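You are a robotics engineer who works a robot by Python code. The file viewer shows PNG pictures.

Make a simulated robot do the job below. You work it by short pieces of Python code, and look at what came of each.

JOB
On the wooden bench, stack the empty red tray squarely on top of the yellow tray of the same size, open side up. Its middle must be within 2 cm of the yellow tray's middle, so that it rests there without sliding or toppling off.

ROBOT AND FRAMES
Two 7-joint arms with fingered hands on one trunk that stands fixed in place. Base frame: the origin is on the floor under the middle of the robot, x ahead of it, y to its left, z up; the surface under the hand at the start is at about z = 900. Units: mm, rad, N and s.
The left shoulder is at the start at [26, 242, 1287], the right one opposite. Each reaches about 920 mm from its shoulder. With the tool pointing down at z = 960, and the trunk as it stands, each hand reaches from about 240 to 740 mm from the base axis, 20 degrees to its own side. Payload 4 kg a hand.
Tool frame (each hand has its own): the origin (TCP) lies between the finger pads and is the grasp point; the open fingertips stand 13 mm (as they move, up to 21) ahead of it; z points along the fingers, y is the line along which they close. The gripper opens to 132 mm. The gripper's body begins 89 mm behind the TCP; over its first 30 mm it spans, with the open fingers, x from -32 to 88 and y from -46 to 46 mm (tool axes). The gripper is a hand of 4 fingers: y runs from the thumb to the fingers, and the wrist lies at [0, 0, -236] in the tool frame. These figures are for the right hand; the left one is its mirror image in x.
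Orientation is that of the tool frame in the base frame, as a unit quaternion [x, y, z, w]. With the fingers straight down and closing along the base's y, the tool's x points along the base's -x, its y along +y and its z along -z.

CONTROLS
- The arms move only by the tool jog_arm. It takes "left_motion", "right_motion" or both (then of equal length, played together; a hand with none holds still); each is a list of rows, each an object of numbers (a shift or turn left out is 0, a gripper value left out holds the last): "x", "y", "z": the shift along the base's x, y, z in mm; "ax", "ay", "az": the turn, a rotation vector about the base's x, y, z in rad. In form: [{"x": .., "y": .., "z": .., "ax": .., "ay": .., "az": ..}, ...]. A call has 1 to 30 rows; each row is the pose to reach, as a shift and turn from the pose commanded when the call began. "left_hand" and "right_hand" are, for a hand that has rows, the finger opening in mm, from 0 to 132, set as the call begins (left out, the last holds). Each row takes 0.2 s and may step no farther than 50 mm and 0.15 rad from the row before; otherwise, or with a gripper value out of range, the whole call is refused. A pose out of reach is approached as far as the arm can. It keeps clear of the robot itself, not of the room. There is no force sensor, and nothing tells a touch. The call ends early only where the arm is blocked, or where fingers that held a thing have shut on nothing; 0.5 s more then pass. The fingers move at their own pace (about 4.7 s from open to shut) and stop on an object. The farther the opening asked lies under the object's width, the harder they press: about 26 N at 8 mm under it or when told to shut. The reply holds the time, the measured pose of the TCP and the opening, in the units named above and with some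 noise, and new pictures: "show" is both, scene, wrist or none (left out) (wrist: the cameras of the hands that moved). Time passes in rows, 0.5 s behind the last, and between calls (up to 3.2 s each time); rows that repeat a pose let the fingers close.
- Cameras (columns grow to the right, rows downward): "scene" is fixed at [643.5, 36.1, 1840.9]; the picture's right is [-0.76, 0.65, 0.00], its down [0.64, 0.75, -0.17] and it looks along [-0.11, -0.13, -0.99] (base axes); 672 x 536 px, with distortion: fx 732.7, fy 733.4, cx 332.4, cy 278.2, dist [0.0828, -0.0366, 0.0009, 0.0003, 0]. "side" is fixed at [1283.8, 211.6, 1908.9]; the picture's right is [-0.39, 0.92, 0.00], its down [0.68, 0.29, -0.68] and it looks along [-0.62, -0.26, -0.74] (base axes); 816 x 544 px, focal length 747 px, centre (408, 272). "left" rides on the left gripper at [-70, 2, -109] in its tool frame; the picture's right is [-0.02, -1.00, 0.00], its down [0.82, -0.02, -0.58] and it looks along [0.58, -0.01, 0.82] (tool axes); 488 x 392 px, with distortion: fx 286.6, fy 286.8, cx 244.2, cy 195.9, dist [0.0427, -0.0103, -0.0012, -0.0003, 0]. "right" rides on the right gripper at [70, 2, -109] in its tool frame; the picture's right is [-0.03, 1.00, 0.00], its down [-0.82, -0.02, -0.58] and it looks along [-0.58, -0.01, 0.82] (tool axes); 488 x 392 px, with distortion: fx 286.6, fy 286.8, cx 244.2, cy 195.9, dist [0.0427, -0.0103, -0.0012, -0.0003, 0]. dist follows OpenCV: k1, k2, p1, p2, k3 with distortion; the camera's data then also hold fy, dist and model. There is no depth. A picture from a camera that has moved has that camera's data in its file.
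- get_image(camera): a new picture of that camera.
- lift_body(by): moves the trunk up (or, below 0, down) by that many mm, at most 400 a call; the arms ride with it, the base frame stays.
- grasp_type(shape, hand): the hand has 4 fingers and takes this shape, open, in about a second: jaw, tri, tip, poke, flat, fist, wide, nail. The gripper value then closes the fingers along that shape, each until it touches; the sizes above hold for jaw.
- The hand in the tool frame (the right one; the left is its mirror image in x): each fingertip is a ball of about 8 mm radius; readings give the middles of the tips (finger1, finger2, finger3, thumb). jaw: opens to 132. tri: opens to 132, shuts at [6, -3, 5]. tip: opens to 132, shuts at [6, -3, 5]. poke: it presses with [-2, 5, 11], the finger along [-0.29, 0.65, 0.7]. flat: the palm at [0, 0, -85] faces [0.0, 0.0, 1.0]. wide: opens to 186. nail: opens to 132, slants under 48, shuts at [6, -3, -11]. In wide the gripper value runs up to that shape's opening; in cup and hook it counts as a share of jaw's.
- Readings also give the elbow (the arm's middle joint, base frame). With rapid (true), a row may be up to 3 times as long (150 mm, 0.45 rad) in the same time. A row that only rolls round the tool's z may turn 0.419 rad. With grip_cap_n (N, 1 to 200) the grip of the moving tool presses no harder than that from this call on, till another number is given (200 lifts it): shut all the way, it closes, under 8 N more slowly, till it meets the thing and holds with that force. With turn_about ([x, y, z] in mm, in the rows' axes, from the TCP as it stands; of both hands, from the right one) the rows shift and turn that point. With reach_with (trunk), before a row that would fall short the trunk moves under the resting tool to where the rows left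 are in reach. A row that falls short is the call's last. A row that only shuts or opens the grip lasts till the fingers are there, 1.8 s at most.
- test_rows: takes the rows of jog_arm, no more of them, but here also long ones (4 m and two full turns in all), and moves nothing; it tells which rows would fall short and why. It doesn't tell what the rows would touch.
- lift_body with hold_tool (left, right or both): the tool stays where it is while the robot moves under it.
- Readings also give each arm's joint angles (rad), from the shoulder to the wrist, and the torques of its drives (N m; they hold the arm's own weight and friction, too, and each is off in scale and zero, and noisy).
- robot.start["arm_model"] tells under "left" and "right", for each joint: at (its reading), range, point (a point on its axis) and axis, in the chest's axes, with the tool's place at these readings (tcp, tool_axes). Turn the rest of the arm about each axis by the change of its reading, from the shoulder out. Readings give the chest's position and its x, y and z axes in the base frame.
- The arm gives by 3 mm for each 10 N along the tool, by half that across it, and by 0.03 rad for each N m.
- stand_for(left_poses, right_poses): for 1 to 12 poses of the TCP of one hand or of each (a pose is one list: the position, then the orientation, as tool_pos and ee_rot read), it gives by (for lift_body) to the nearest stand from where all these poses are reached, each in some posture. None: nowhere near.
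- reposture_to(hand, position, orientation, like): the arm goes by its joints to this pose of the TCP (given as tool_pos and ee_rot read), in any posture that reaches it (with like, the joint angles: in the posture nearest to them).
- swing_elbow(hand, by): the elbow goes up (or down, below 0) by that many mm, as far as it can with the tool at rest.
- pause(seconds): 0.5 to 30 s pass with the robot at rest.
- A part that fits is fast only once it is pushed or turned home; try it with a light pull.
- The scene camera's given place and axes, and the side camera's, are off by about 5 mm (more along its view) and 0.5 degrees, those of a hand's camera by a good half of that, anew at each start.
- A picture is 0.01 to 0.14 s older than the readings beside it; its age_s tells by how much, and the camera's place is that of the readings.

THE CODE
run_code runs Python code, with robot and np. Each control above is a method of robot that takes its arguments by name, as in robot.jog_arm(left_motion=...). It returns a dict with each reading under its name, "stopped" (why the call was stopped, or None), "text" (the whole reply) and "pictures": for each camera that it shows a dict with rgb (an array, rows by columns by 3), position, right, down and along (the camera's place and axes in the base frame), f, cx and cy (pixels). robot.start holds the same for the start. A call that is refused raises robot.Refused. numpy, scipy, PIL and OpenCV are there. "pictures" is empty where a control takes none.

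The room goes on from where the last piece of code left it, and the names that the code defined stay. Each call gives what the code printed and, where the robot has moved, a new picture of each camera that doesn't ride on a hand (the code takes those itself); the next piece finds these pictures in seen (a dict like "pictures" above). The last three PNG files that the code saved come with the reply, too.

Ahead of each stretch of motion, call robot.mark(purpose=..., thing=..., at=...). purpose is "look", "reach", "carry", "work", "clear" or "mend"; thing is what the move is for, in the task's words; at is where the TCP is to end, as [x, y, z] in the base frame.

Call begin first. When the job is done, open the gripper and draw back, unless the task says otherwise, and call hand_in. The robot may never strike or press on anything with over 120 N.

Request:
begin()

```text
The code runs in /workdir/runs/start0.
t: 0.0
left_tool_pos: [521.6, 152.9, 1131.0]
left_ee_rot: [-0.001, 1.0, 0.0, 0.0]
left_width: 131.7
left_shape: jaw
left_fingertips: [[-17.7, 73.7, 5.4], [17.9, 74.5, 4.1], [18.2, -73.6, 4.4], [-17.2, -74.8, 5.4]]
left_joint angles: [1.482, 0.555, -1.175, 1.637, -1.648, 1.913, -0.52]
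left_joint torques: [18.94, -1.11, 6.42, 0.92, -0.23, -0.33, -0.02]
left_elbow: [341.3, 404.0, 1263.7]
right_tool_pos: [508.5, -277.9, 1201.9]
right_ee_rot: [0.0, 1.0, 0.0, 0.0]
right_width: 131.9
right_shape: jaw
right_fingertips: [[18.1, 74.1, 4.8], [-18.5, 74.0, 5.6], [-18.1, -74.9, 5.0], [18.3, -73.6, 5.1]]
right_joint angles: [1.676, 0.834, -1.246, 1.653, -1.478, 1.948, 2.417]
right_joint torques: [18.03, -1.87, 7.93, 1.27, 0.23, 0.24, 0.16]
right_elbow: [283.2, -482.2, 1319.6]
trunk travel left (down, up): [-513.0, 242.0]
chest position: [7.4, -0.3, 1285.6]
chest axes: [[0.9997, 0.0004, -0.0246], [-0.0004, 1.0, 0.0], [0.0246, 0.0, 0.9997]]
at 0 s; pictures: scene, side
```

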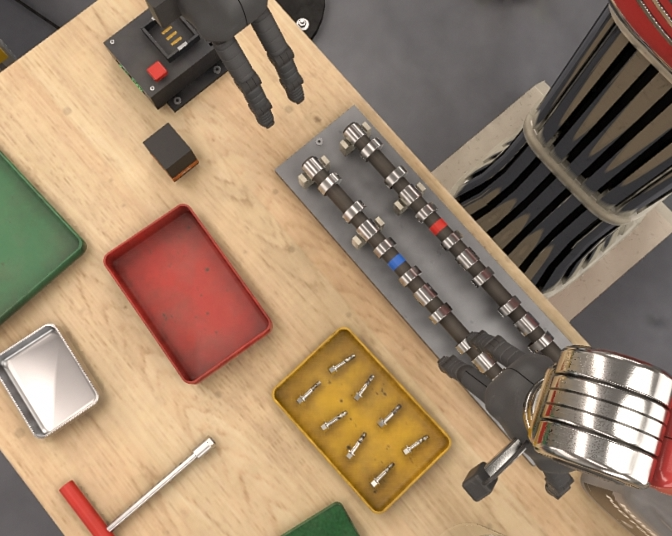

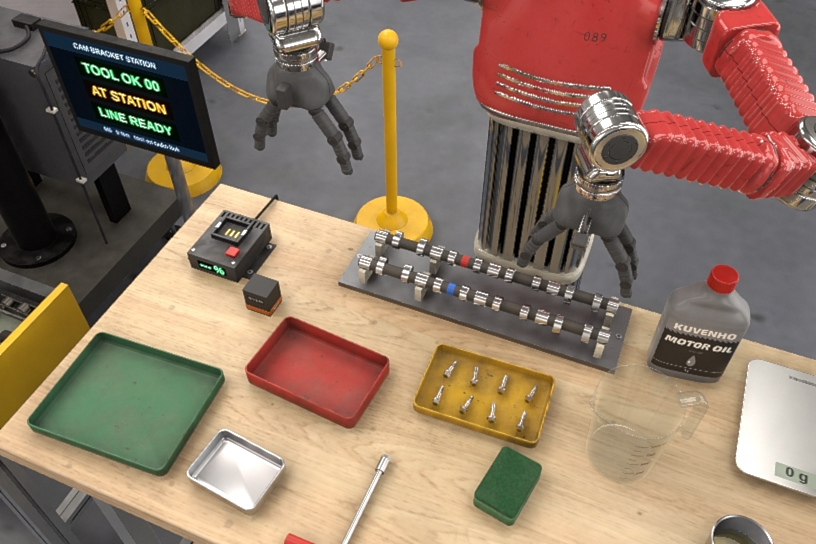

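```python
import cv2, json
from PIL import Image
s=robot.start
print(s.keys())
print(s['arm_model'])
for k,p in s['pictures'].items():
    print(k,{a:b for a,b in p.items() if a!='rgb'})
sc=s['pictures']['scene']; sd=s['pictures']['side']
def crop(p,box,k,name):
    im=Image.fromarray(p['rgb']).crop(box)
    im=im.resize((im.width*k,im.height*k),Image.BICUBIC); im.save(name)
crop(sc,(90,190,290,400),5,'a.png')
crop(sc,(260,315,470,525),5,'b.png')
crop(sd,(230,300,570,460),4,'c.png')
```

```text
dict_keys(['stopped', 'text', 't', 'left_tool_pos', 'left_ee_rot', 'left_width', 'left_shape', 'left_fingertips', 'left_joint angles', 'left_joint torques', 'left_elbow', 'right_tool_pos', 'right_ee_rot', 'right_width', 'right_shape', 'right_fingertips', 'right_joint angles', 'right_joint torques', 'right_elbow', 'trunk travel left (down, up)', 'chest position', 'chest axes', 'pictures', 'arm_model'])
{'left': {'at': [1.48231, 0.55589, -1.17443, 1.63782, -1.64811, 1.91201, -0.52081], 'range': [[-1.15192, 2.96706], [-0.40143, 2.56563], [-2.56563, 2.56563], [0.03491, 2.51327], [-2.86234, 2.86234], [-2.00713, 2.00713], [-3.00197, 3.00197]], 'point': [[18.8, 170.4, 1.5], [18.8, 242.4, 1.5], [108.5, 298.4, -6.4], [334.0, 404.8, -14.3], [409.2, 334.1, 20.3], [511.5, 152.7, 97.1], [512.9, 152.7, 42.2]], 'axis': [[0.0, -1.0, 0.0], [0.0875, 0.0, 0.9962], [-0.8462, -0.5277, 0.0744], [0.1222, -0.3279, -0.9368], [-0.4609, 0.8172, -0.3461], [0.8669, 0.498, 0.0212], [-0.0245, 0.0001, 0.9997]], 'slides': [False, False, False, False, False, False, False], 'tcp': [517.3, 152.7, -139.1], 'tool_axes': [[-0.9997, -0.0005, -0.0245], [-0.0005, 1.0, -0.0001], [0.0245, -0.0001, -0.9997]]}, 'right': {'at': [1.67569, 0.83392, -1.24686, 1.6537, -1.47899, 1.94814, 2.41711], 'range': [[-1.15192, 2.96706], [-0.40143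, 2.56563], [-2.56563, 2.56563], [0.03491, 2.51327], [-2.86234, 2.86234], [-2.00713, 2.00713], [-3.00197, 3.00197]], 'point': [[18.7, -170.4, 1.5], [18.7, -242.4, 1.5], [89.6, -320.9, 9.0], [275.5, -484.6, 38.7], [361.1, -433.0, 81.9], [495.8, -278.5, 167.0], [497.2, -278.6, 112.0]], 'axis': [[0.0, -1.0, 0.0], [0.1057, 0.0, -0.9944], [0.6682, -0.7406, 0.071], [-0.3346, -0.2139, 0.9178], [0.6069, 0.6961, 0.3835], [-0.7485, 0.6629, -0.0186], [0.0247, -0.0001, -0.9997]], 'slides': [False, False, False, False, False, False, False], 'tcp': [501.7, -278.6, -69.3], 'tool_axes': [[-0.9997, 0.0002, -0.0247], [0.0002, 1.0, -0.0001], [0.0247, -0.0001, -0.9997]]}}
scene {'position': array([ 643.5,   36.1, 1840.9]), 'right': array([-0.76  ,  0.6499,  0.    ]), 'down': array([ 0.6403,  0.7488, -0.1713]), 'along': array([-0.1113, -0.1302, -0.9852]), 'f': 732.7, 'cx': 332.4, 'cy': 278.2, 'fy': 733.4, 'dist': array([ 0.0828, -0.0366,  0.0009,  0.0003,  0.    ]), 'model': 'radial', 'age_s': 0.032}
right {'position': array([ 438.7, -275.9, 1312.7]), 'right': array([ 0.0251,  0.9997, -0.0011]), 'down': array([ 0.8167, -0.0198,  0.5768]), 'along': array([ 0.5766, -0.0154, -0.8169]), 'f': 286.6, 'cx': 244.2, 'cy': 195.9, 'fy': 286.8, 'dist': array([ 0.0427, -0.0103, -0.0012, -0.0003,  0.    ]), 'model': 'radial', 'age_s': 0.038}
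left {'position': array([ 590.8,  155.8, 1239.6]), 'right': array([ 2.570e-02, -9.997e-01,  3.000e-04]), 'down': array([-0.815 , -0.0208,  0.5791]), 'along': array([-0.5789, -0.0152, -0.8153]), 'f': 286.6, 'cx': 244.2, 'cy': 195.9, 'fy': 286.8, 'dist': array([ 0.0427, -0.0103, -0.0012, -0.0003,  0.    ]), 'model': 'radial', 'age_s': 0.035}
side {'position': array([1283.8,  211.6, 1908.9]), 'right': array([-0.3884,  0.9215,  0.    ]), 'down': array([ 0.6788,  0.2862, -0.6762]), 'along': array([-0.6231, -0.2627, -0.7367]), 'f': 747.3, 'cx': 408.0, 'cy': 272.0, 'age_s': 0.056}
at 0 s; pictures: a.png, b.png, c.png
```

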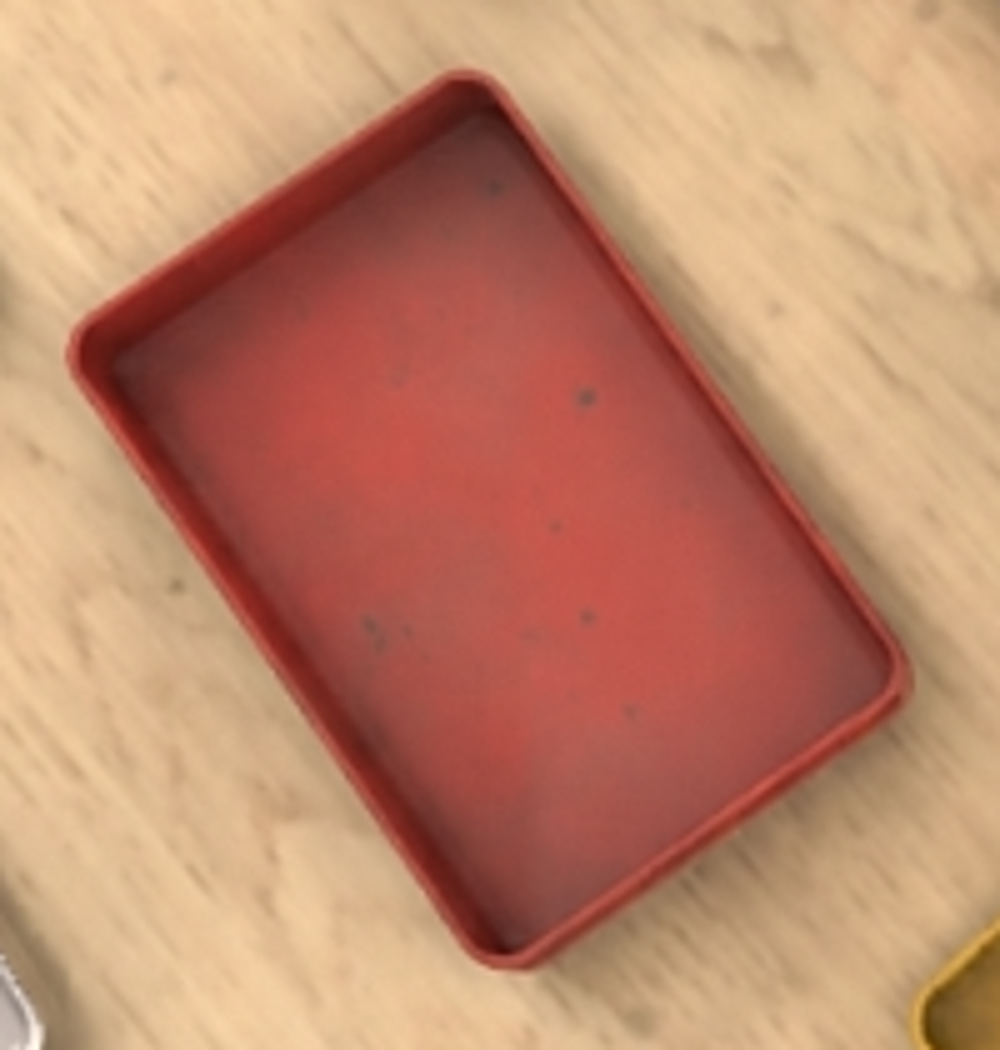

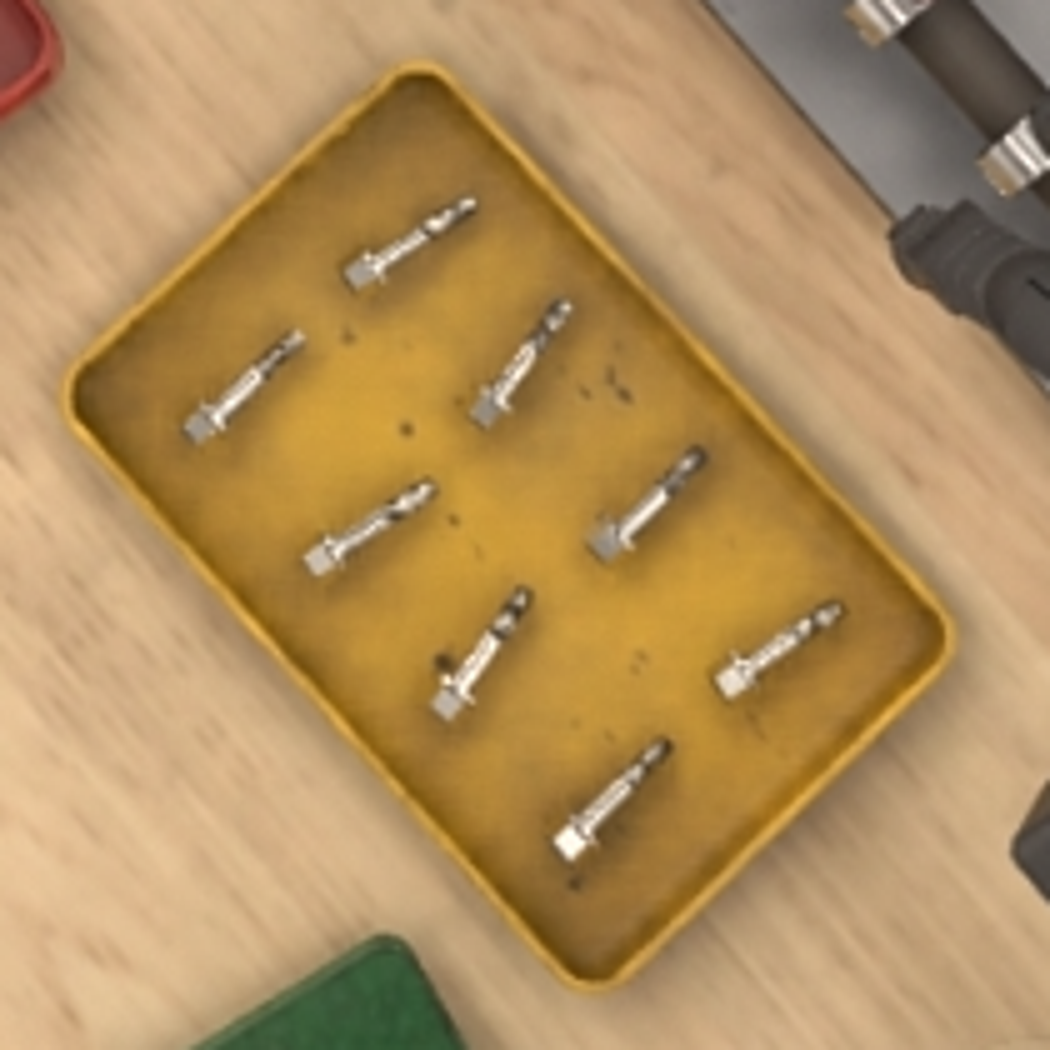

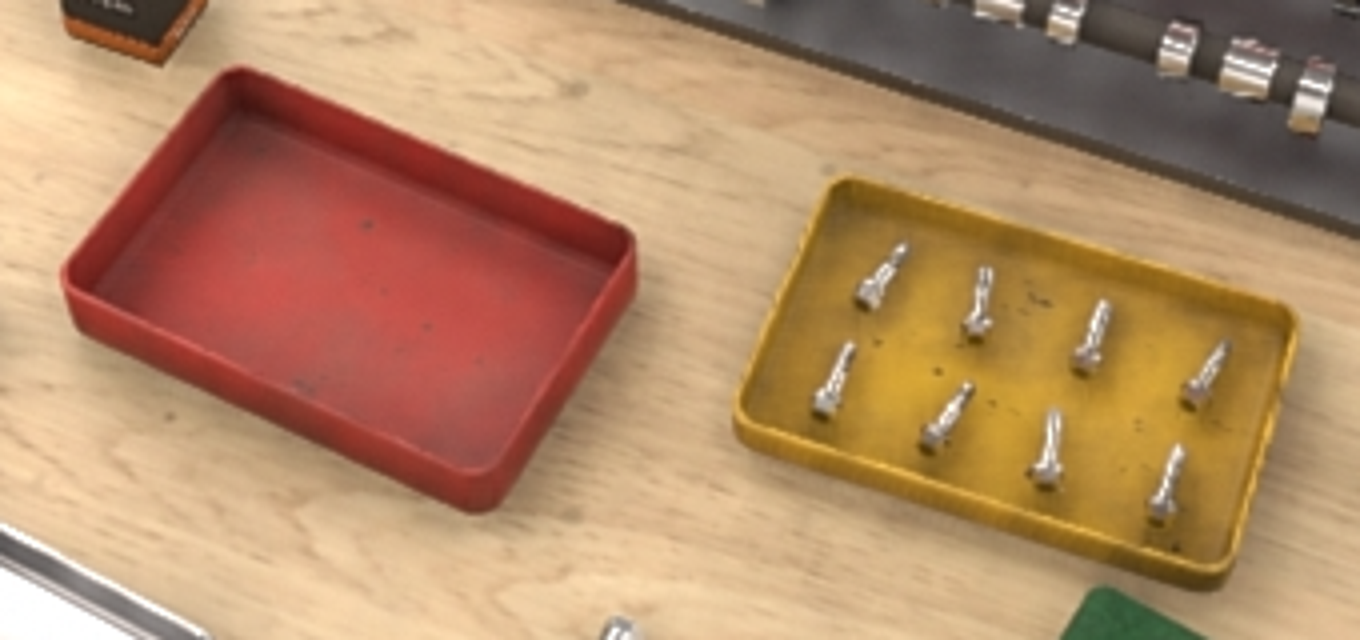

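```python
from scipy.spatial.transform import Rotation as Rot
from scipy.optimize import least_squares
def KD(p):
    K=np.array([[p['f'],0,p['cx']],[0,p.get('fy',p['f']),p['cy']],[0,0,1.]])
    return K,np.array(p.get('dist',np.zeros(5)),float)
def RM(p): return np.array([p['right'],p['down'],p['along']],float)
def ray(p,uv):
    K,D=KD(p)
    n=cv2.undistortPoints(np.array([[uv]],float),K,D)[0,0]
    d=RM(p).T@np.array([n[0],n[1],1]);return d/np.linalg.norm(d)
def onz(p,uv,z):
    d=ray(p,uv);o=np.array(p['position']);return o+d*(z-o[2])/d[2]
def proj(p,P):
    K,D=KD(p)
    X=(np.atleast_2d(P)-p['position'])@RM(p).T
    return cv2.projectPoints(X.astype(float),np.zeros(3),np.zeros(3),K,D)[0][:,0]
def tri(obs):
    A=np.zeros((3,3));b=np.zeros(3)
    for p,uv in obs:
        d=ray(p,uv);M=np.eye(3)-np.outer(d,d);A+=M;b+=M@p['position']
    X=np.linalg.solve(A,b)
    return X,[np.linalg.norm(np.cross(X-p['position'],ray(p,uv))) for p,uv in obs]
np.set_printoptions(precision=2,suppress=True)
A=lambda x,y:(90+x/5-.5,190+y/5-.5)
B=lambda x,y:(260+x/5-.5,315+y/5-.5)
C=lambda x,y:(230+x/4-.5,300+y/4-.5)
for a,c in [((468,74),(236,70)),((73,352),(65,277)),((505,962),(482,472)),((903,680),(632,236))]:
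    print('red',*tri([(sc,A(*a)),(sd,C(*c))]))
for a,c in [((418,66),(842,180)),((68,398),(740,418)),((592,986),(1215,570)),((950,636),(1294,312))]:
    print('yel',*tri([(sc,B(*a)),(sd,C(*c))]))
print('redfloor',*tri([(sc,A(586,397)),(sd,C(367,225))]))
print('table',*tri([(sc,A(178,584)),(sd,C(170,415))]))
print('yfloor',*tri([(sc,B(406,429)),(sd,C(938,371))]))
for k in('left','right'):
    crop(s['pictures'][k],(0,0,488,392),2,k+'.png')
```

```text
red [ 623.56 -285.53  922.07] [np.float64(1.3918750985785844), np.float64(1.391875098578809)]
red [ 745.06 -293.82  924.22] [np.float64(2.8965751590520963), np.float64(2.896575159052028)]
red [ 758.5  -103.26  919.68] [np.float64(2.376142240018206), np.float64(2.3761422400182597)]
red [639.23 -92.84 925.74] [np.float64(3.0098754077291554), np.float64(3.009875407729232)]
yel [569.91 -30.43 911.2 ] [np.float64(1.0812308259233667), np.float64(1.081230825923443)]
yel [690.95 -25.32 907.64] [np.float64(1.8494426662330385), np.float64(1.8494426662330694)]
yel [683.51 165.1  908.64] [np.float64(2.076405498615516), np.float64(2.0764054986155487)]
yel [562.09 160.75 912.99] [np.float64(1.2778724981344274), np.float64(1.277872498134468)]
redfloor [ 654.42 -208.99  890.49] [np.float64(2.4717262042835135), np.float64(2.4717262042835246)]
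table [ 766.05 -240.01  886.86] [np.float64(2.408333934941414), np.float64(2.408333934941416)]
yfloor [631.25  35.91 893.46] [np.float64(1.6224661974906005), np.float64(1.6224661974906154)]
at 0 s; pictures: left.png, right.png
```

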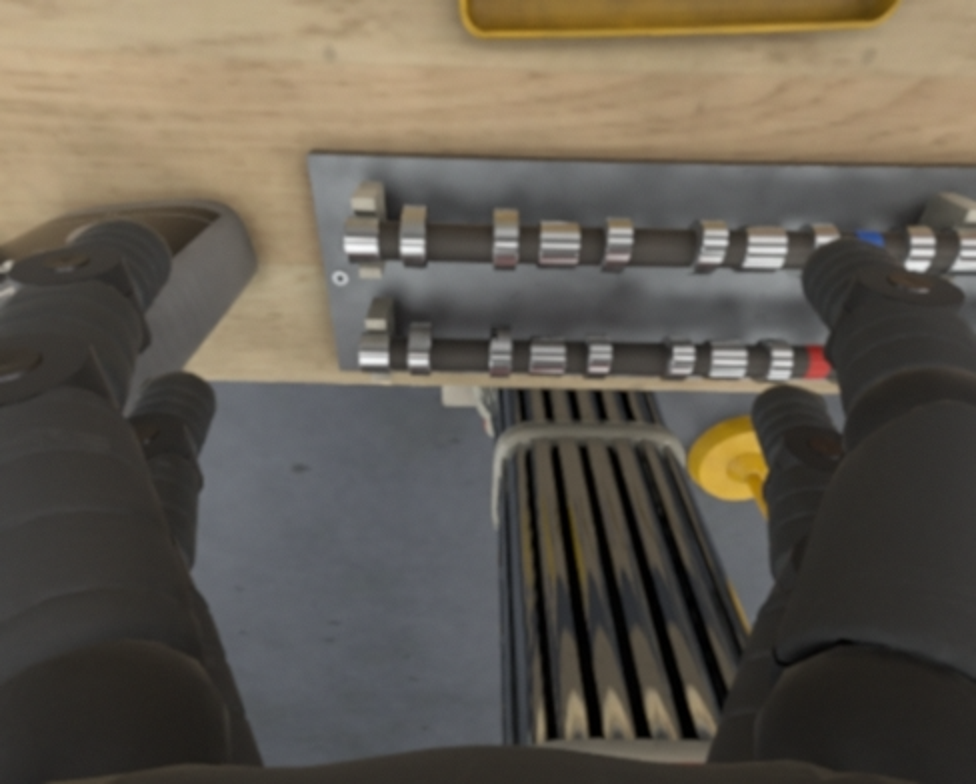

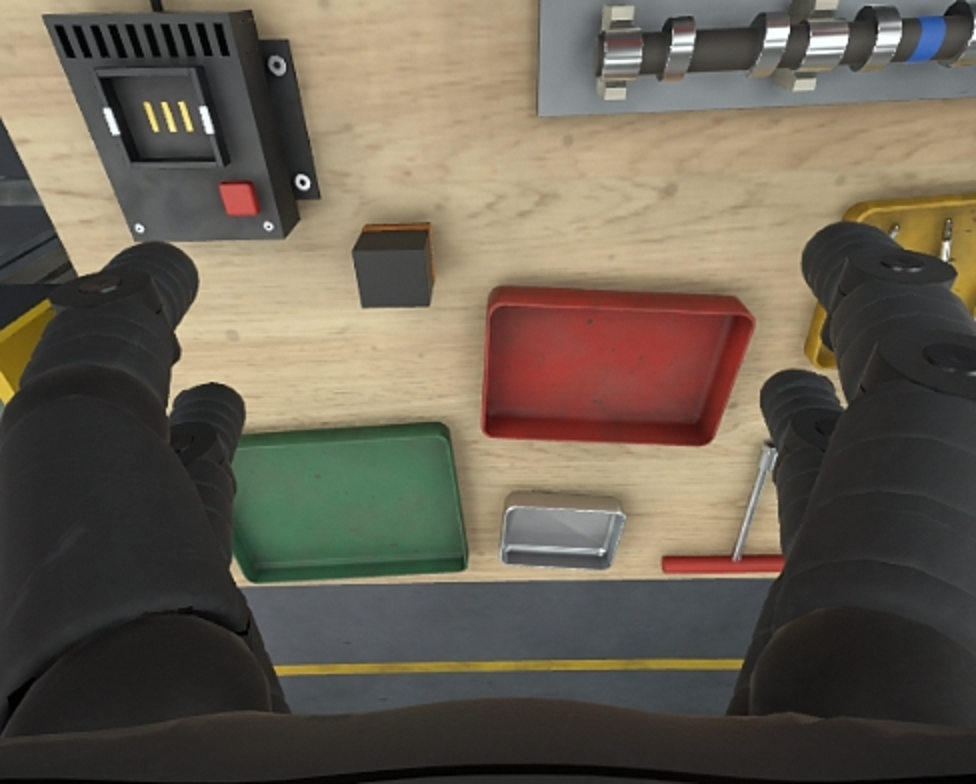

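```python
rr=s['pictures']['right']; ll=s['pictures']['left']
def avg(cam,n=6):
    ps=[robot.get_image(camera=cam)['pictures'][cam] for _ in range(n)]
    p=dict(ps[-1]); p['rgb']=np.mean([q['rgb'] for q in ps],0).round().astype(np.uint8)
    for k in('position','right','down','along'): p[k]=np.mean([q[k] for q in ps],0)
    return p
sc=avg('scene',3);sd=avg('side',3);rr=avg('right',3)
crop(rr,(0,0,488,300),3,'a.png')
crop(sc,(0,0,480,536),3,'b.png')
crop(sd,(20,180,580,544),3,'c.png')
print(rr['position'],rr['along'])
```

```text
[ 438.7 -275.9 1312.7] [ 0.58 -0.02 -0.82]
at 0 s; pictures: a.png, b.png, c.png
```

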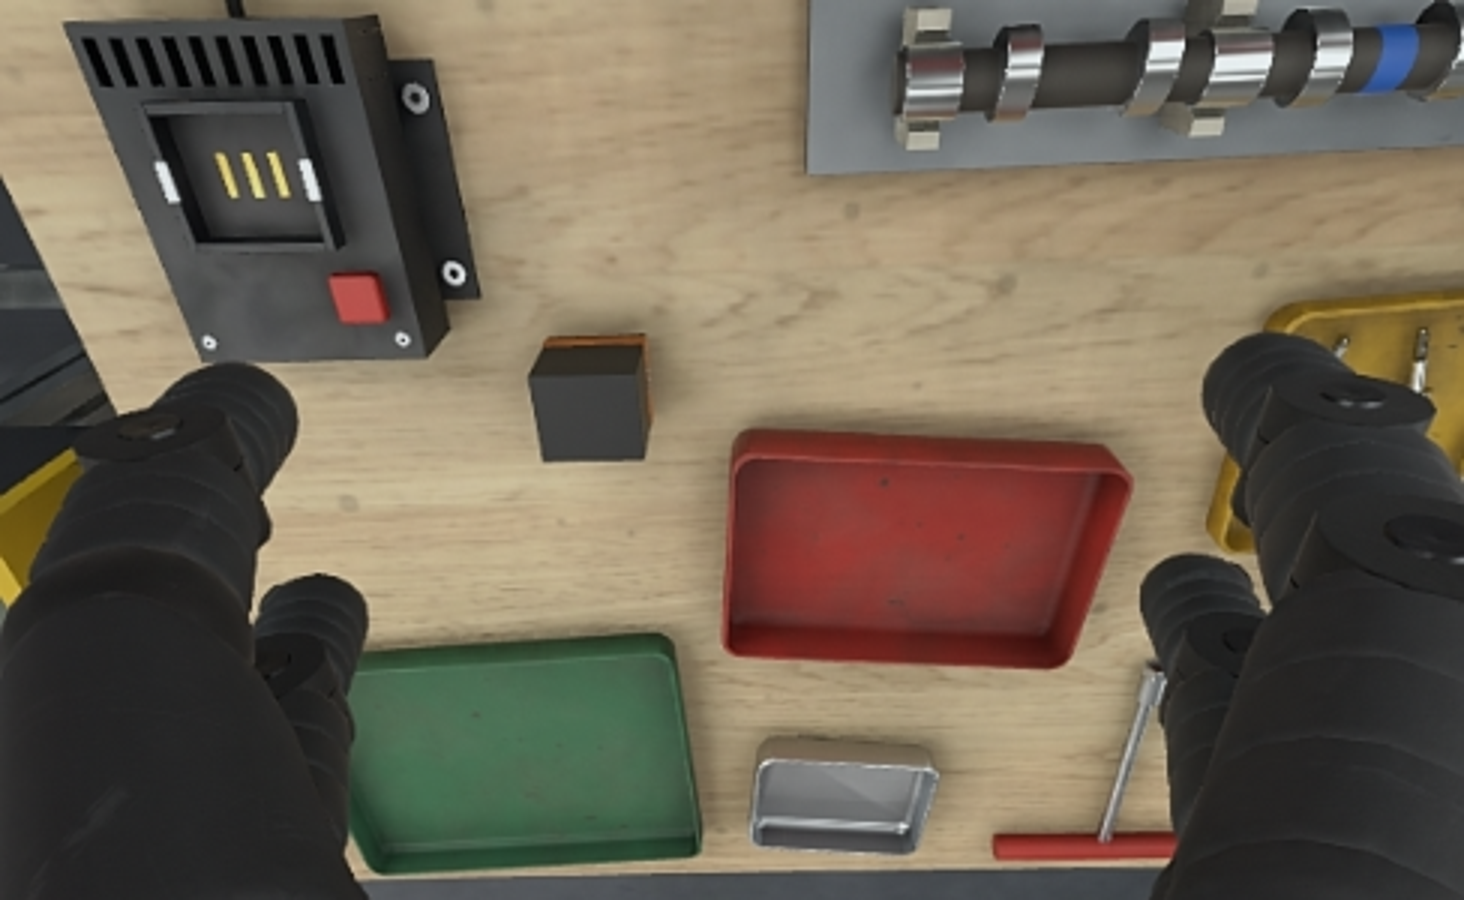

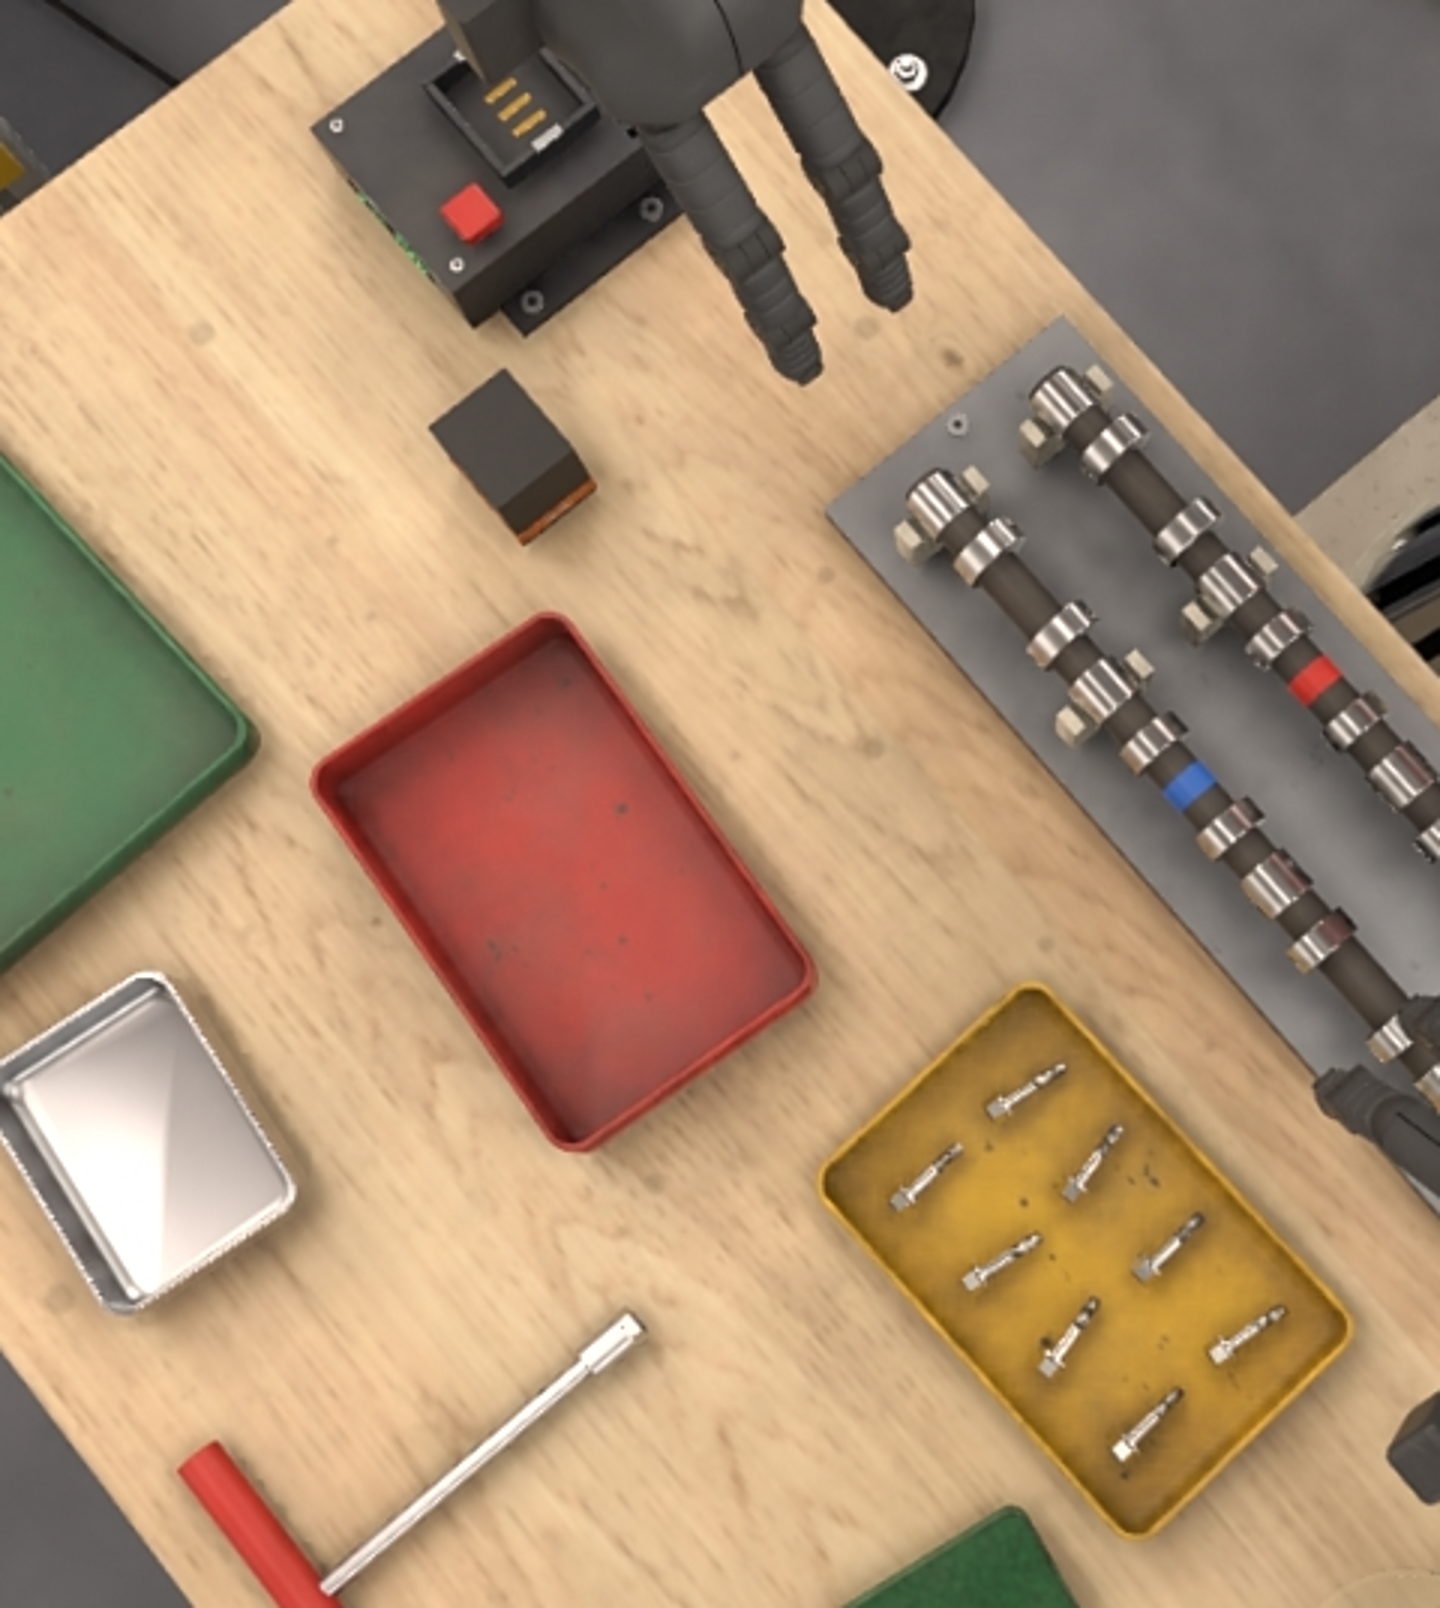

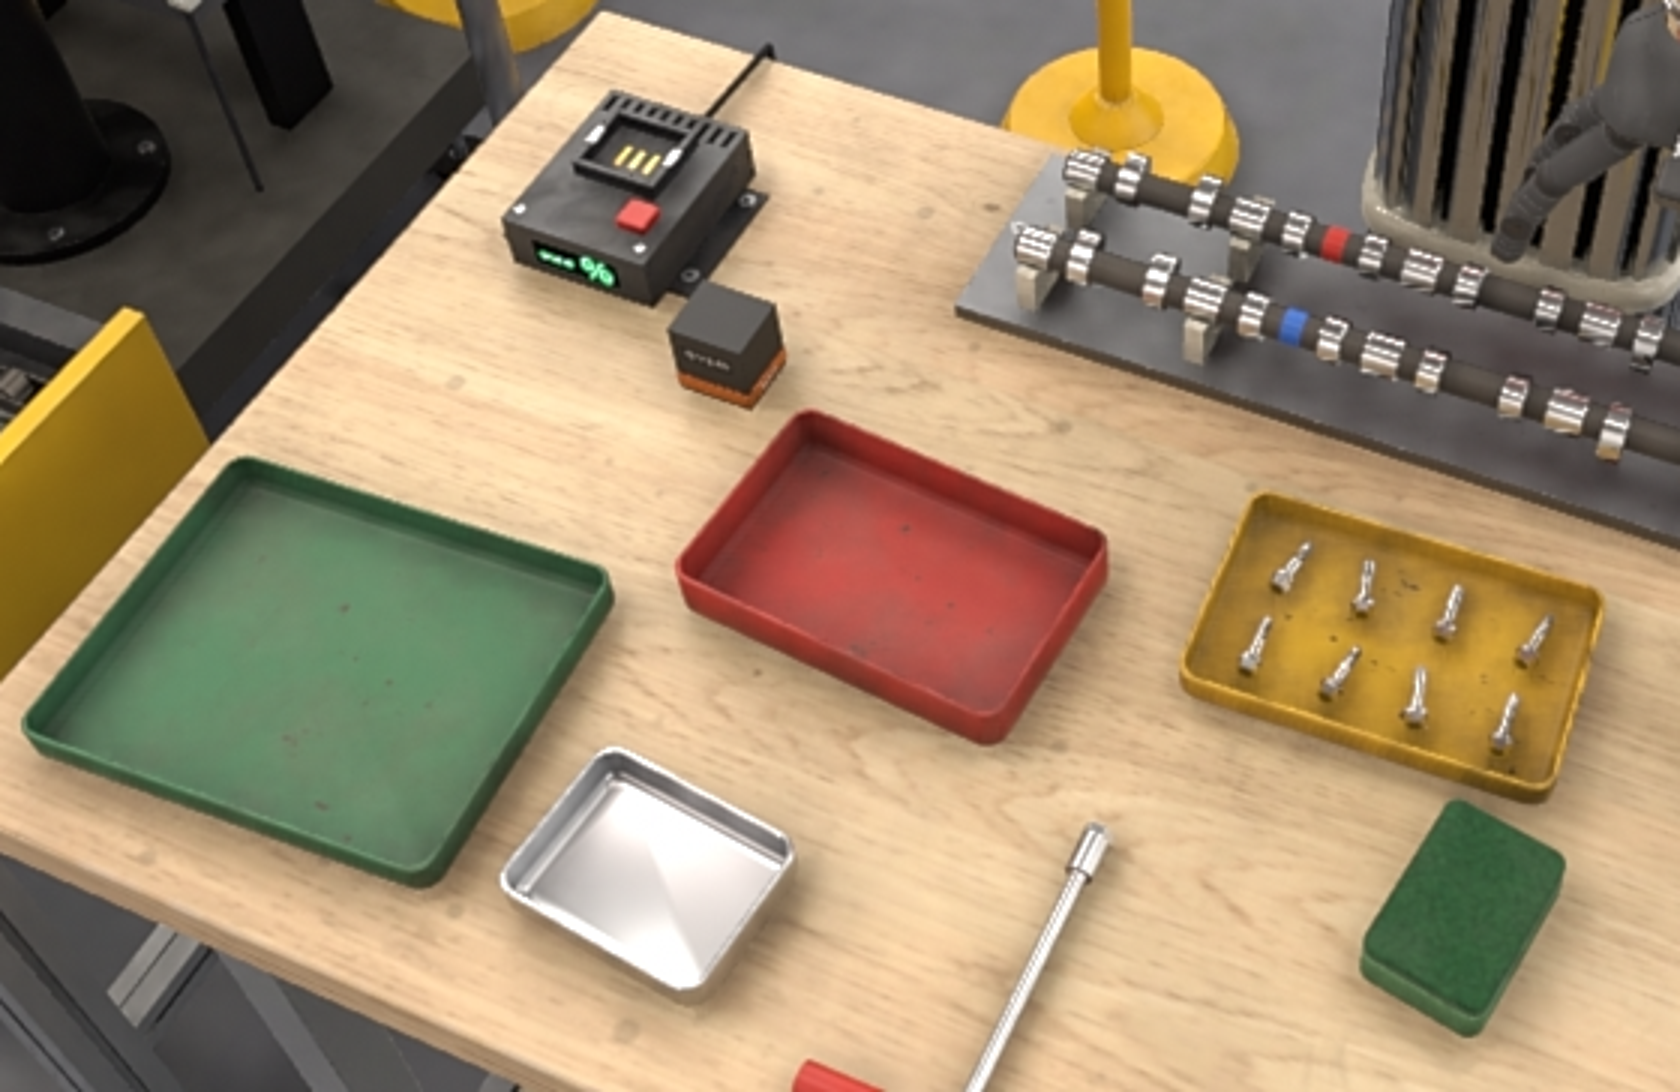

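```python
R3=lambda x,y:(x/3-.5,y/3-.5)
S3=lambda x,y:(20+x/3-.5,180+y/3-.5)
L2=lambda x,y:(x/2-.5,y/2-.5)
feats={
'ch1':{'r':R3(209,343),'sc':R3(336,125),'sd':S3(519,209)},
'ch2':{'r':R3(403,339),'sc':R3(457,265),'sd':S3(640,248)},
'ch3':{'r':R3(454,273),'sc':R3(532,301),'sd':S3(690,274)},
'ch4':{'r':R3(415,97),'sc':R3(652,208),'sd':S3(748,201)},
'plate':{'r':R3(807,173),'sc':R3(827,511),'sd':S3(957,306)},
'rs1':{'r':R3(884,482),'sc':R3(622,808),'sd':S3(905,528.5)},
'rs2':{'r':R3(961,537),'sc':R3(623,940),'sd':S3(951,605)},
'T1':{'r':R3(349,503),'sc':R3(202,333),'sd':S3(456,382)},
'T2':{'r':R3(852,211),'sc':R3(827,574),'sd':S3(976,341)},
'T3':{'r':R3(1005,287),'sc':R3(873,747),'sd':S3(1063,427)},
'T4':{'r':R3(1261,271),'sc':R3(1047,944),'sd':S3(1251,487)},
'T5':{'sc':R3(953,358),'sd':S3(991,207)},
'T6':{'sc':R3(377,921),'sd':S3(758,671)},
'T7':{'sc':R3(60,1302),'sd':S3(627,1031)},
'g1':{'r':R3(476,715),'sc':R3(9,792),'sd':S3(344,608)},
'y1':{'sc':R3(1024,1202),'sd':S3(1334,638)},
'y2':{'sc':R3(1125,1475),'sd':S3(1512,770)},
'blue':{'r':R3(1393,58),'sc':R3(1190,786),'sd':S3(1294,326)},
'bat':{'r':R3(542,461),'sc':R3(430,428),'sd':S3(668,329)},
}
cams={'r':rr,'sc':sc,'sd':sd}
def adj(p,v):
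    q=dict(p);R=Rot.from_rotvec(v[3:6]).as_matrix()
    q['position']=p['position']+v[:3]
    for k in('right','down','along'):q[k]=R@p[k]
    return q
names=list(feats);cn=list(cams)
X0=np.array([tri([(cams[c],uv) for c,uv in feats[n].items()])[0] for n in names])
sig={'r':(2,.0035),'sc':(4,.006),'sd':(4,.006)}
def res(x):
    cs={c:adj(cams[c],x[6*i:6*i+6]) for i,c in enumerate(cn)}
    zt=x[18];X=x[19:].reshape(-1,3);r=[]
    for n,P in zip(names,X):
        for c,uv in feats[n].items(): r+=list((proj(cs[c],P)[0]-uv)/.4)
        if n[0]=='T': r.append((P[2]-zt)/.3)
    for i,c in enumerate(cn): r+=list(x[6*i:6*i+3]/sig[c][0])+list(x[6*i+3:6*i+6]/sig[c][1])
    return np.array(r)
o=least_squares(res,np.r_[np.zeros(18),895,X0.ravel()],x_scale='jac')
print(o.cost,len(o.fun)-len(o.x))
cov=np.linalg.inv(o.jac.T@o.jac)
print('table z',o.x[18],cov[18,18]**.5)
for i,c in enumerate(cn):print(c,o.x[6*i:6*i+3],np.degrees(o.x[6*i+3:6*i+6]))
for n,P in zip(names,o.x[19:].reshape(-1,3)):print(n,P)
CS={c:adj(cams[c],o.x[6*i:6*i+6]) for i,c in enumerate(cn)}
corr={c:o.x[6*i:6*i+6] for i,c in enumerate(cn)}
for a,c in [((468,74),(236,70)),((73,352),(65,277)),((505,962),(482,472)),((903,680),(632,236))]:
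    print('red',*tri([(CS['sc'],A(*a)),(CS['sd'],C(*c))]))
for a,c in [((418,66),(842,180)),((68,398),(740,418)),((592,986),(1215,570)),((950,636),(1294,312))]:
    print('yel',*tri([(CS['sc'],B(*a)),(CS['sd'],C(*c))]))
```

```text
4603.424978162901 53
table z 919.4399567739823 2.9546893722060723
r [2.24 1.88 5.5 ] [ 0.43 -1.2   0.97]
sc [-36.94  17.3    0.32] [-1.02 -3.06 -0.13]
sd [ 27.97 -24.81 -22.32] [ 1.33  2.16 -0.19]
ch1 [ 572.29 -495.11  959.71]
ch2 [ 571.14 -413.96  959.1 ]
ch3 [ 553.98 -396.35  927.64]
ch4 [ 487.39 -395.7   928.22]
plate [ 515.69 -240.73  927.28]
rs1 [ 665.75 -197.19  920.51]
rs2 [ 700.92 -152.39  920.99]
T1 [ 673.87 -481.41  919.46]
T2 [ 532.21 -220.83  919.74]
T3 [ 566.6  -148.92  919.35]
T4 [563.77 -35.86 919.32]
T5 [ 427.87 -259.15  919.66]
T6 [ 775.96 -228.18  919.09]
T7 [ 970.44 -187.12  919.46]
g1 [ 848.57 -409.65  918.86]
y1 [642.94  39.04 924.02]
y2 [682.07 146.46 925.13]
blue [479.13 -42.97 962.69]
bat [ 624.45 -362.23  966.52]
red [ 633.76 -275.12  943.38] [np.float64(2.3618178105781764), np.float64(2.3618178105782737)]
red [ 753.58 -284.22  944.1 ] [np.float64(2.989413677289972), np.float64(2.989413677289823)]
red [767.16 -97.22 942.61] [np.float64(0.9236988363044246), np.float64(0.9236988363043238)]
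red [649.32 -86.8  949.04] [np.float64(0.9347207294188371), np.float64(0.9347207294188405)]
yel [582.95 -25.1  940.66] [np.float64(0.778088869330376), np.float64(0.778088869330282)]
yel [700.89 -20.71 933.85] [np.float64(0.5528235178917694), np.float64(0.5528235178917948)]
yel [693.5  164.2  937.58] [np.float64(0.12419395575851618), np.float64(0.12419395575849848)]
yel [575.85 159.63 945.95] [np.float64(1.2385056370953813), np.float64(1.2385056370952434)]
at 0 s; pictures: none, as the robot has not moved
```

```python
for n in names:
    X,e=tri([(cams[c],uv) for c,uv in feats[n].items()])
    X2,e2=tri([(cams[c],uv) for c,uv in feats[n].items() if c!='r'])
    print(n,X,np.array(e),X2,np.array(e2), [ (proj(cams[c],X)[0]-uv).round(1).tolist() for c,uv in feats[n].items()])
print(o.status,o.nfev,o.message)
```

```text
ch1 [ 562.46 -510.25  940.49] [3.58 5.91 4.91] [ 556.29 -519.44  928.57] [3.62 3.62] [[-2.7, -2.1], [-4.4, 1.3], [2.8, -0.0]]
ch2 [ 562.05 -425.89  941.27] [3.16 5.26 4.64] [ 556.48 -433.6   929.94] [3.23 3.23] [[-2.2, -1.7], [-3.9, 1.4], [2.6, -0.3]]
ch3 [ 543.85 -408.6   907.57] [3.1  5.19 4.71] [ 538.22 -415.92  896.16] [3.34 3.34] [[-2.0, -1.6], [-3.7, 1.3], [2.6, -0.3]]
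ch4 [ 475.07 -408.94  906.09] [3.06 5.3  4.13] [ 468.4  -415.98  894.66] [3.13 3.13] [[-1.9, -2.5], [-3.7, 1.3], [2.2, -0.3]]
plate [ 505.85 -248.11  909.93] [2.31 4.72 3.57] [ 500.41 -252.39  899.54] [2.77 2.77] [[-0.7, -1.9], [-3.4, 1.1], [1.8, -0.7]]
rs1 [ 658.12 -204.11  902.62] [2.82 4.67 4.59] [ 654.26 -209.09  890.42] [2.6 2.6] [[-1.5, -1.0], [-3.2, 1.9], [2.5, -1.3]]
rs2 [ 693.66 -158.61  902.69] [2.7  4.43 4.19] [ 690.36 -162.83  890.8 ] [2.13 2.13] [[-1.3, -0.9], [-2.9, 2.0], [2.1, -1.5]]
T1 [ 665.32 -494.78  899.43] [3.68 6.07 5.19] [ 660.38 -504.4   886.16] [3.54 3.54] [[-2.1, -1.4], [-4.4, 1.7], [3.0, -0.4]]
T2 [ 522.81 -227.58  904.87] [1.85 4.07 3.44] [ 518.56 -230.99  896.25] [2.73 2.73] [[-0.7, -1.3], [-3.0, 0.8], [1.8, -0.6]]
T3 [ 558.12 -154.78  901.13] [2.45 4.8  3.92] [ 552.83 -158.67  889.01] [2.46 2.46] [[-1.0, -1.5], [-3.3, 1.7], [1.9, -1.2]]
T4 [555.96 -39.72 900.6 ] [2.05 3.96 3.71] [551.66 -41.91 890.23] [2.29 2.29] [[-1.1, -1.1], [-2.7, 1.5], [1.8, -1.3]]
T5 [ 409.26 -273.87  890.36] [3.26 3.26] [ 409.26 -273.87  890.36] [3.26 3.26] [[-1.9, -1.5], [1.6, 0.5]]
T6 [ 766.08 -239.6   887.39] [2.41 2.41] [ 766.08 -239.6   887.39] [2.41 2.41] [[-1.6, -1.1], [1.4, 0.4]]
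T7 [ 963.43 -197.56  886.12] [2.25 2.25] [ 963.43 -197.56  886.12] [2.25 2.25] [[-1.6, -1.0], [1.5, 0.4]]
g1 [ 836.36 -430.69  900.  ] [25.82 49.35 26.27] [ 847.64 -387.53  956.73] [31.73 31.73] [[13.1, 3.5], [-16.7, -35.2], [11.5, 12.0]]
y1 [630.99  35.99 893.4 ] [1.52 1.52] [630.99  35.99 893.4 ] [1.52 1.52] [[-1.0, -0.7], [0.9, 0.1]]
y2 [671.21 147.05 894.13] [1.32 1.32] [671.21 147.05 894.13] [1.32 1.32] [[-0.9, -0.6], [0.8, 0.1]]
blue [472.18 -46.85 947.85] [2.6  3.35 4.62] [467.22 -49.72 936.76] [2.3 2.3] [[-2.9, -0.0], [-2.3, 1.5], [2.1, -1.6]]
bat [ 616.78 -371.78  950.78] [2.78 5.33 4.48] [ 611.93 -378.66  939.13] [3.13 3.13] [[-1.4, -1.5], [-4.1, 1.4], [2.6, -0.7]]
2 9 `ftol` termination condition is satisfied.
at 0 s; pictures: none, as the robot has not moved
```

```python
del feats['g1']['sc']
X0=np.array([tri([(cams[c],uv) for c,uv in feats[n].items()])[0] for n in names])
o=least_squares(res,np.r_[np.zeros(18),895,X0.ravel()],x_scale='jac')
print(o.cost,len(o.fun)-len(o.x))
cov=np.linalg.inv(o.jac.T@o.jac)
print('table z',o.x[18],cov[18,18]**.5)
for i,c in enumerate(cn):print(c,o.x[6*i:6*i+3],np.degrees(o.x[6*i+3:6*i+6]))
CS={c:adj(cams[c],o.x[6*i:6*i+6]) for i,c in enumerate(cn)}
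corr={c:o.x[6*i:6*i+6] for i,c in enumerate(cn)}
for n,P in zip(names,o.x[19:].reshape(-1,3)):print(n,P,[ (proj(CS[c],P)[0]-uv).round(1).tolist() for c,uv in feats[n].items()])
for a,c in [((468,74),(236,70)),((73,352),(65,277)),((505,962),(482,472)),((903,680),(632,236))]:
    print('red',*tri([(CS['sc'],A(*a)),(CS['sd'],C(*c))]))
for a,c in [((418,66),(842,180)),((68,398),(740,418)),((592,986),(1215,570)),((950,636),(1294,312))]:
    print('yel',*tri([(CS['sc'],B(*a)),(CS['sd'],C(*c))]))
```

```text
26.07006155399526 51
table z 899.7392376290051 3.026299690760385
r [ 0.22  0.18 -0.98] [-0.21 -0.02 -0.1 ]
sc [1.3  0.99 4.15] [ 0.02 -0.27  0.33]
sd [-2.19 -1.72 -0.23] [ 0.28 -0.01  0.05]
ch1 [ 565.36 -509.83  939.75] [[-0.1, 0.0], [-0.0, 0.1], [0.1, 0.0]]
ch2 [ 564.79 -425.65  940.14] [[-0.2, 0.1], [0.2, 0.1], [0.1, 0.0]]
ch3 [ 546.54 -408.35  906.33] [[-0.2, 0.2], [0.2, -0.0], [0.1, 0.1]]
ch4 [ 477.76 -408.63  905.35] [[0.0, -0.1], [0.0, 0.1], [-0.2, -0.1]]
plate [ 508.22 -247.89  908.31] [[0.5, -0.3], [-0.3, -0.2], [-0.3, 0.1]]
rs1 [ 660.74 -203.46  901.08] [[-0.2, 0.1], [0.0, 0.0], [0.1, -0.0]]
rs2 [ 696.33 -157.81  901.24] [[0.0, 0.0], [0.1, 0.0], [-0.1, 0.0]]
T1 [ 668.37 -493.86  899.62] [[0.0, 0.3], [-0.0, -0.0], [0.2, -0.3]]
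T2 [ 525.   -227.66  900.05] [[-0.0, -0.5], [0.2, -0.2], [-0.4, 1.4]]
T3 [ 560.37 -154.26  899.71] [[0.3, -0.3], [-0.4, 0.1], [-0.2, -0.2]]
T4 [558.07 -39.03 899.6 ] [[0.5, 0.0], [-0.4, -0.2], [-0.1, -0.1]]
T5 [ 417.89 -268.69  899.73] [[-0.1, -0.0], [0.2, -0.0]]
T6 [ 771.92 -232.92  899.71] [[-0.0, 0.1], [-0.0, -0.1]]
T7 [ 967.1  -190.4   899.75] [[-0.0, -0.1], [0.1, 0.1]]
g1 [ 825.2  -455.85  901.02] [[0.0, -0.0], [-0.0, -0.0]]
y1 [636.38  38.79 902.82] [[0.1, 0.1], [-0.2, -0.0]]
y2 [675.84 149.13 903.71] [[0.0, 0.0], [-0.0, -0.0]]
blue [473.45 -45.95 946.78] [[-0.7, 0.5], [0.7, 0.1], [0.7, -0.8]]
bat [ 619.52 -371.5   949.45] [[0.2, -0.1], [-0.2, -0.1], [-0.0, -0.0]]
red [ 630.62 -279.44  932.26] [np.float64(1.3088929349879925), np.float64(1.308892934987979)]
red [ 751.16 -286.92  935.41] [np.float64(0.26929789557124717), np.float64(0.26929789557132205)]
red [763.69 -98.59 930.37] [np.float64(0.4466693264803432), np.float64(0.44666932648036844)]
red [645.1  -88.92 935.06] [np.float64(0.9673144149601391), np.float64(0.9673144149603032)]
yel [575.91 -27.34 920.01] [np.float64(0.8886979039885546), np.float64(0.8886979039885324)]
yel [696.28 -21.73 917.61] [np.float64(0.06916591613186975), np.float64(0.06916591613186458)]
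yel [687.96 167.04 918.09] [np.float64(0.8573817389816101), np.float64(0.8573817389814669)]
yel [567.07 162.33 921.24] [np.float64(0.17355132060927336), np.float64(0.17355132060933084)]
at 0 s; pictures: none, as the robot has not moved
```

```python
from scipy.ndimage import map_coordinates
from scipy.spatial import ConvexHull
def rrect(cx,cy,yaw,W,L,r,z,n=8):
    pts=[]
    for i,(sx,sy) in enumerate([(1,1),(-1,1),(-1,-1),(1,-1)]):
        for a in np.linspace(i*np.pi/2,(i+1)*np.pi/2,n):
            pts.append([sx*(W/2-r)+r*np.cos(a),sy*(L/2-r)+r*np.sin(a)])
    pts=np.array(pts);c,s_=np.cos(yaw),np.sin(yaw)
    pts=pts@np.array([[c,s_],[-s_,c]])+[cx,cy]
    return np.c_[pts,np.full(len(pts),z)]
def sil(p,q,z0=899.8):
    cx,cy,yaw,W,L,r,h=q
    uv=proj(p,np.r_[rrect(cx,cy,yaw,W,L,r,z0),rrect(cx,cy,yaw,W,L,r,z0+h)])
    return uv[ConvexHull(uv).vertices]
def sdist(poly,pts):
    e=np.roll(poly,-1,0)-poly;n=np.c_[e[:,1],-e[:,0]];n/=np.linalg.norm(n,axis=1)[:,None]
    return ((pts[:,None]-poly[None])*n[None]).sum(2).max(1)
def edges(p,poly,ch,rng=4):
    img=p['rgb'].astype(float)@np.array(ch,float);out=[]
    e=np.roll(poly,-1,0)-poly
    for a,d in zip(poly,e):
        l=np.linalg.norm(d);n=np.array([d[1],-d[0]])/l
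        for t in (np.arange(max(1,int(l/2)))+.5)/max(1,int(l/2)):
            ss=np.arange(-rng,rng+.01,.1);P=a+t*d+ss[:,None]*n
            v=map_coordinates(img,[P[:,1],P[:,0]],order=1)
            g=np.convolve(np.gradient(v),np.hanning(21),'same');k=g.argmax()
            if 8<k<len(ss)-8: out.append(P[k])
    return np.array(out)
def fit(q,views,ch):
    for it in range(3):
        E=[edges(p,sil(p,q),ch) for p in views]
        f=least_squares(lambda q:np.concatenate([sdist(sil(p,q),e) for p,e in zip(views,E)]),q,loss='soft_l1',f_scale=.3,x_scale=[1,1,.01,1,1,1,1]);q=f.x
    return q,np.std(f.fun)
np.set_printoptions(precision=3,suppress=True)
qr,e=fit([697.6,-188.5,-.07,130,200,12,34],[CS['sc'],CS['sd'],CS['r']],(0,1,0));print(qr,e)
qy,e=fit([631.8,70,.045,130,200,12,20],[CS['sc'],CS['sd']],(0,0,1));print(qy,e)
def over(p,polys,box,k,name):
    im=np.array(Image.fromarray(p['rgb']).crop(box).resize(((box[2]-box[0])*k,(box[3]-box[1])*k),Image.BICUBIC))
    for P in polys:
        uv=(proj(p,P)+.5-box[:2])*k-.5
        cv2.polylines(im,[(uv*16).astype(np.int32)],True,(0,255,255),1,cv2.LINE_AA,4)
    Image.fromarray(im).save(name)
pl=[rrect(*q[:6],899.8+h) for q in(qr,qy) for h in(0,q[6])]
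over(CS['sc'],pl,(90,190,470,525),3,'a.png');over(CS['sd'],pl,(230,300,570,460),4,'b.png');over(CS['r'],pl,(220,80,488,240),5,'c.png')
```

```text
[ 698.077 -189.734   -0.075  126.52   197.079    8.715   33.807] 0.6101314503803708
[631.798  69.947   0.044 124.432 194.366   9.662  21.479] 0.291799335268492
at 0 s; pictures: a.png, b.png, c.png
```

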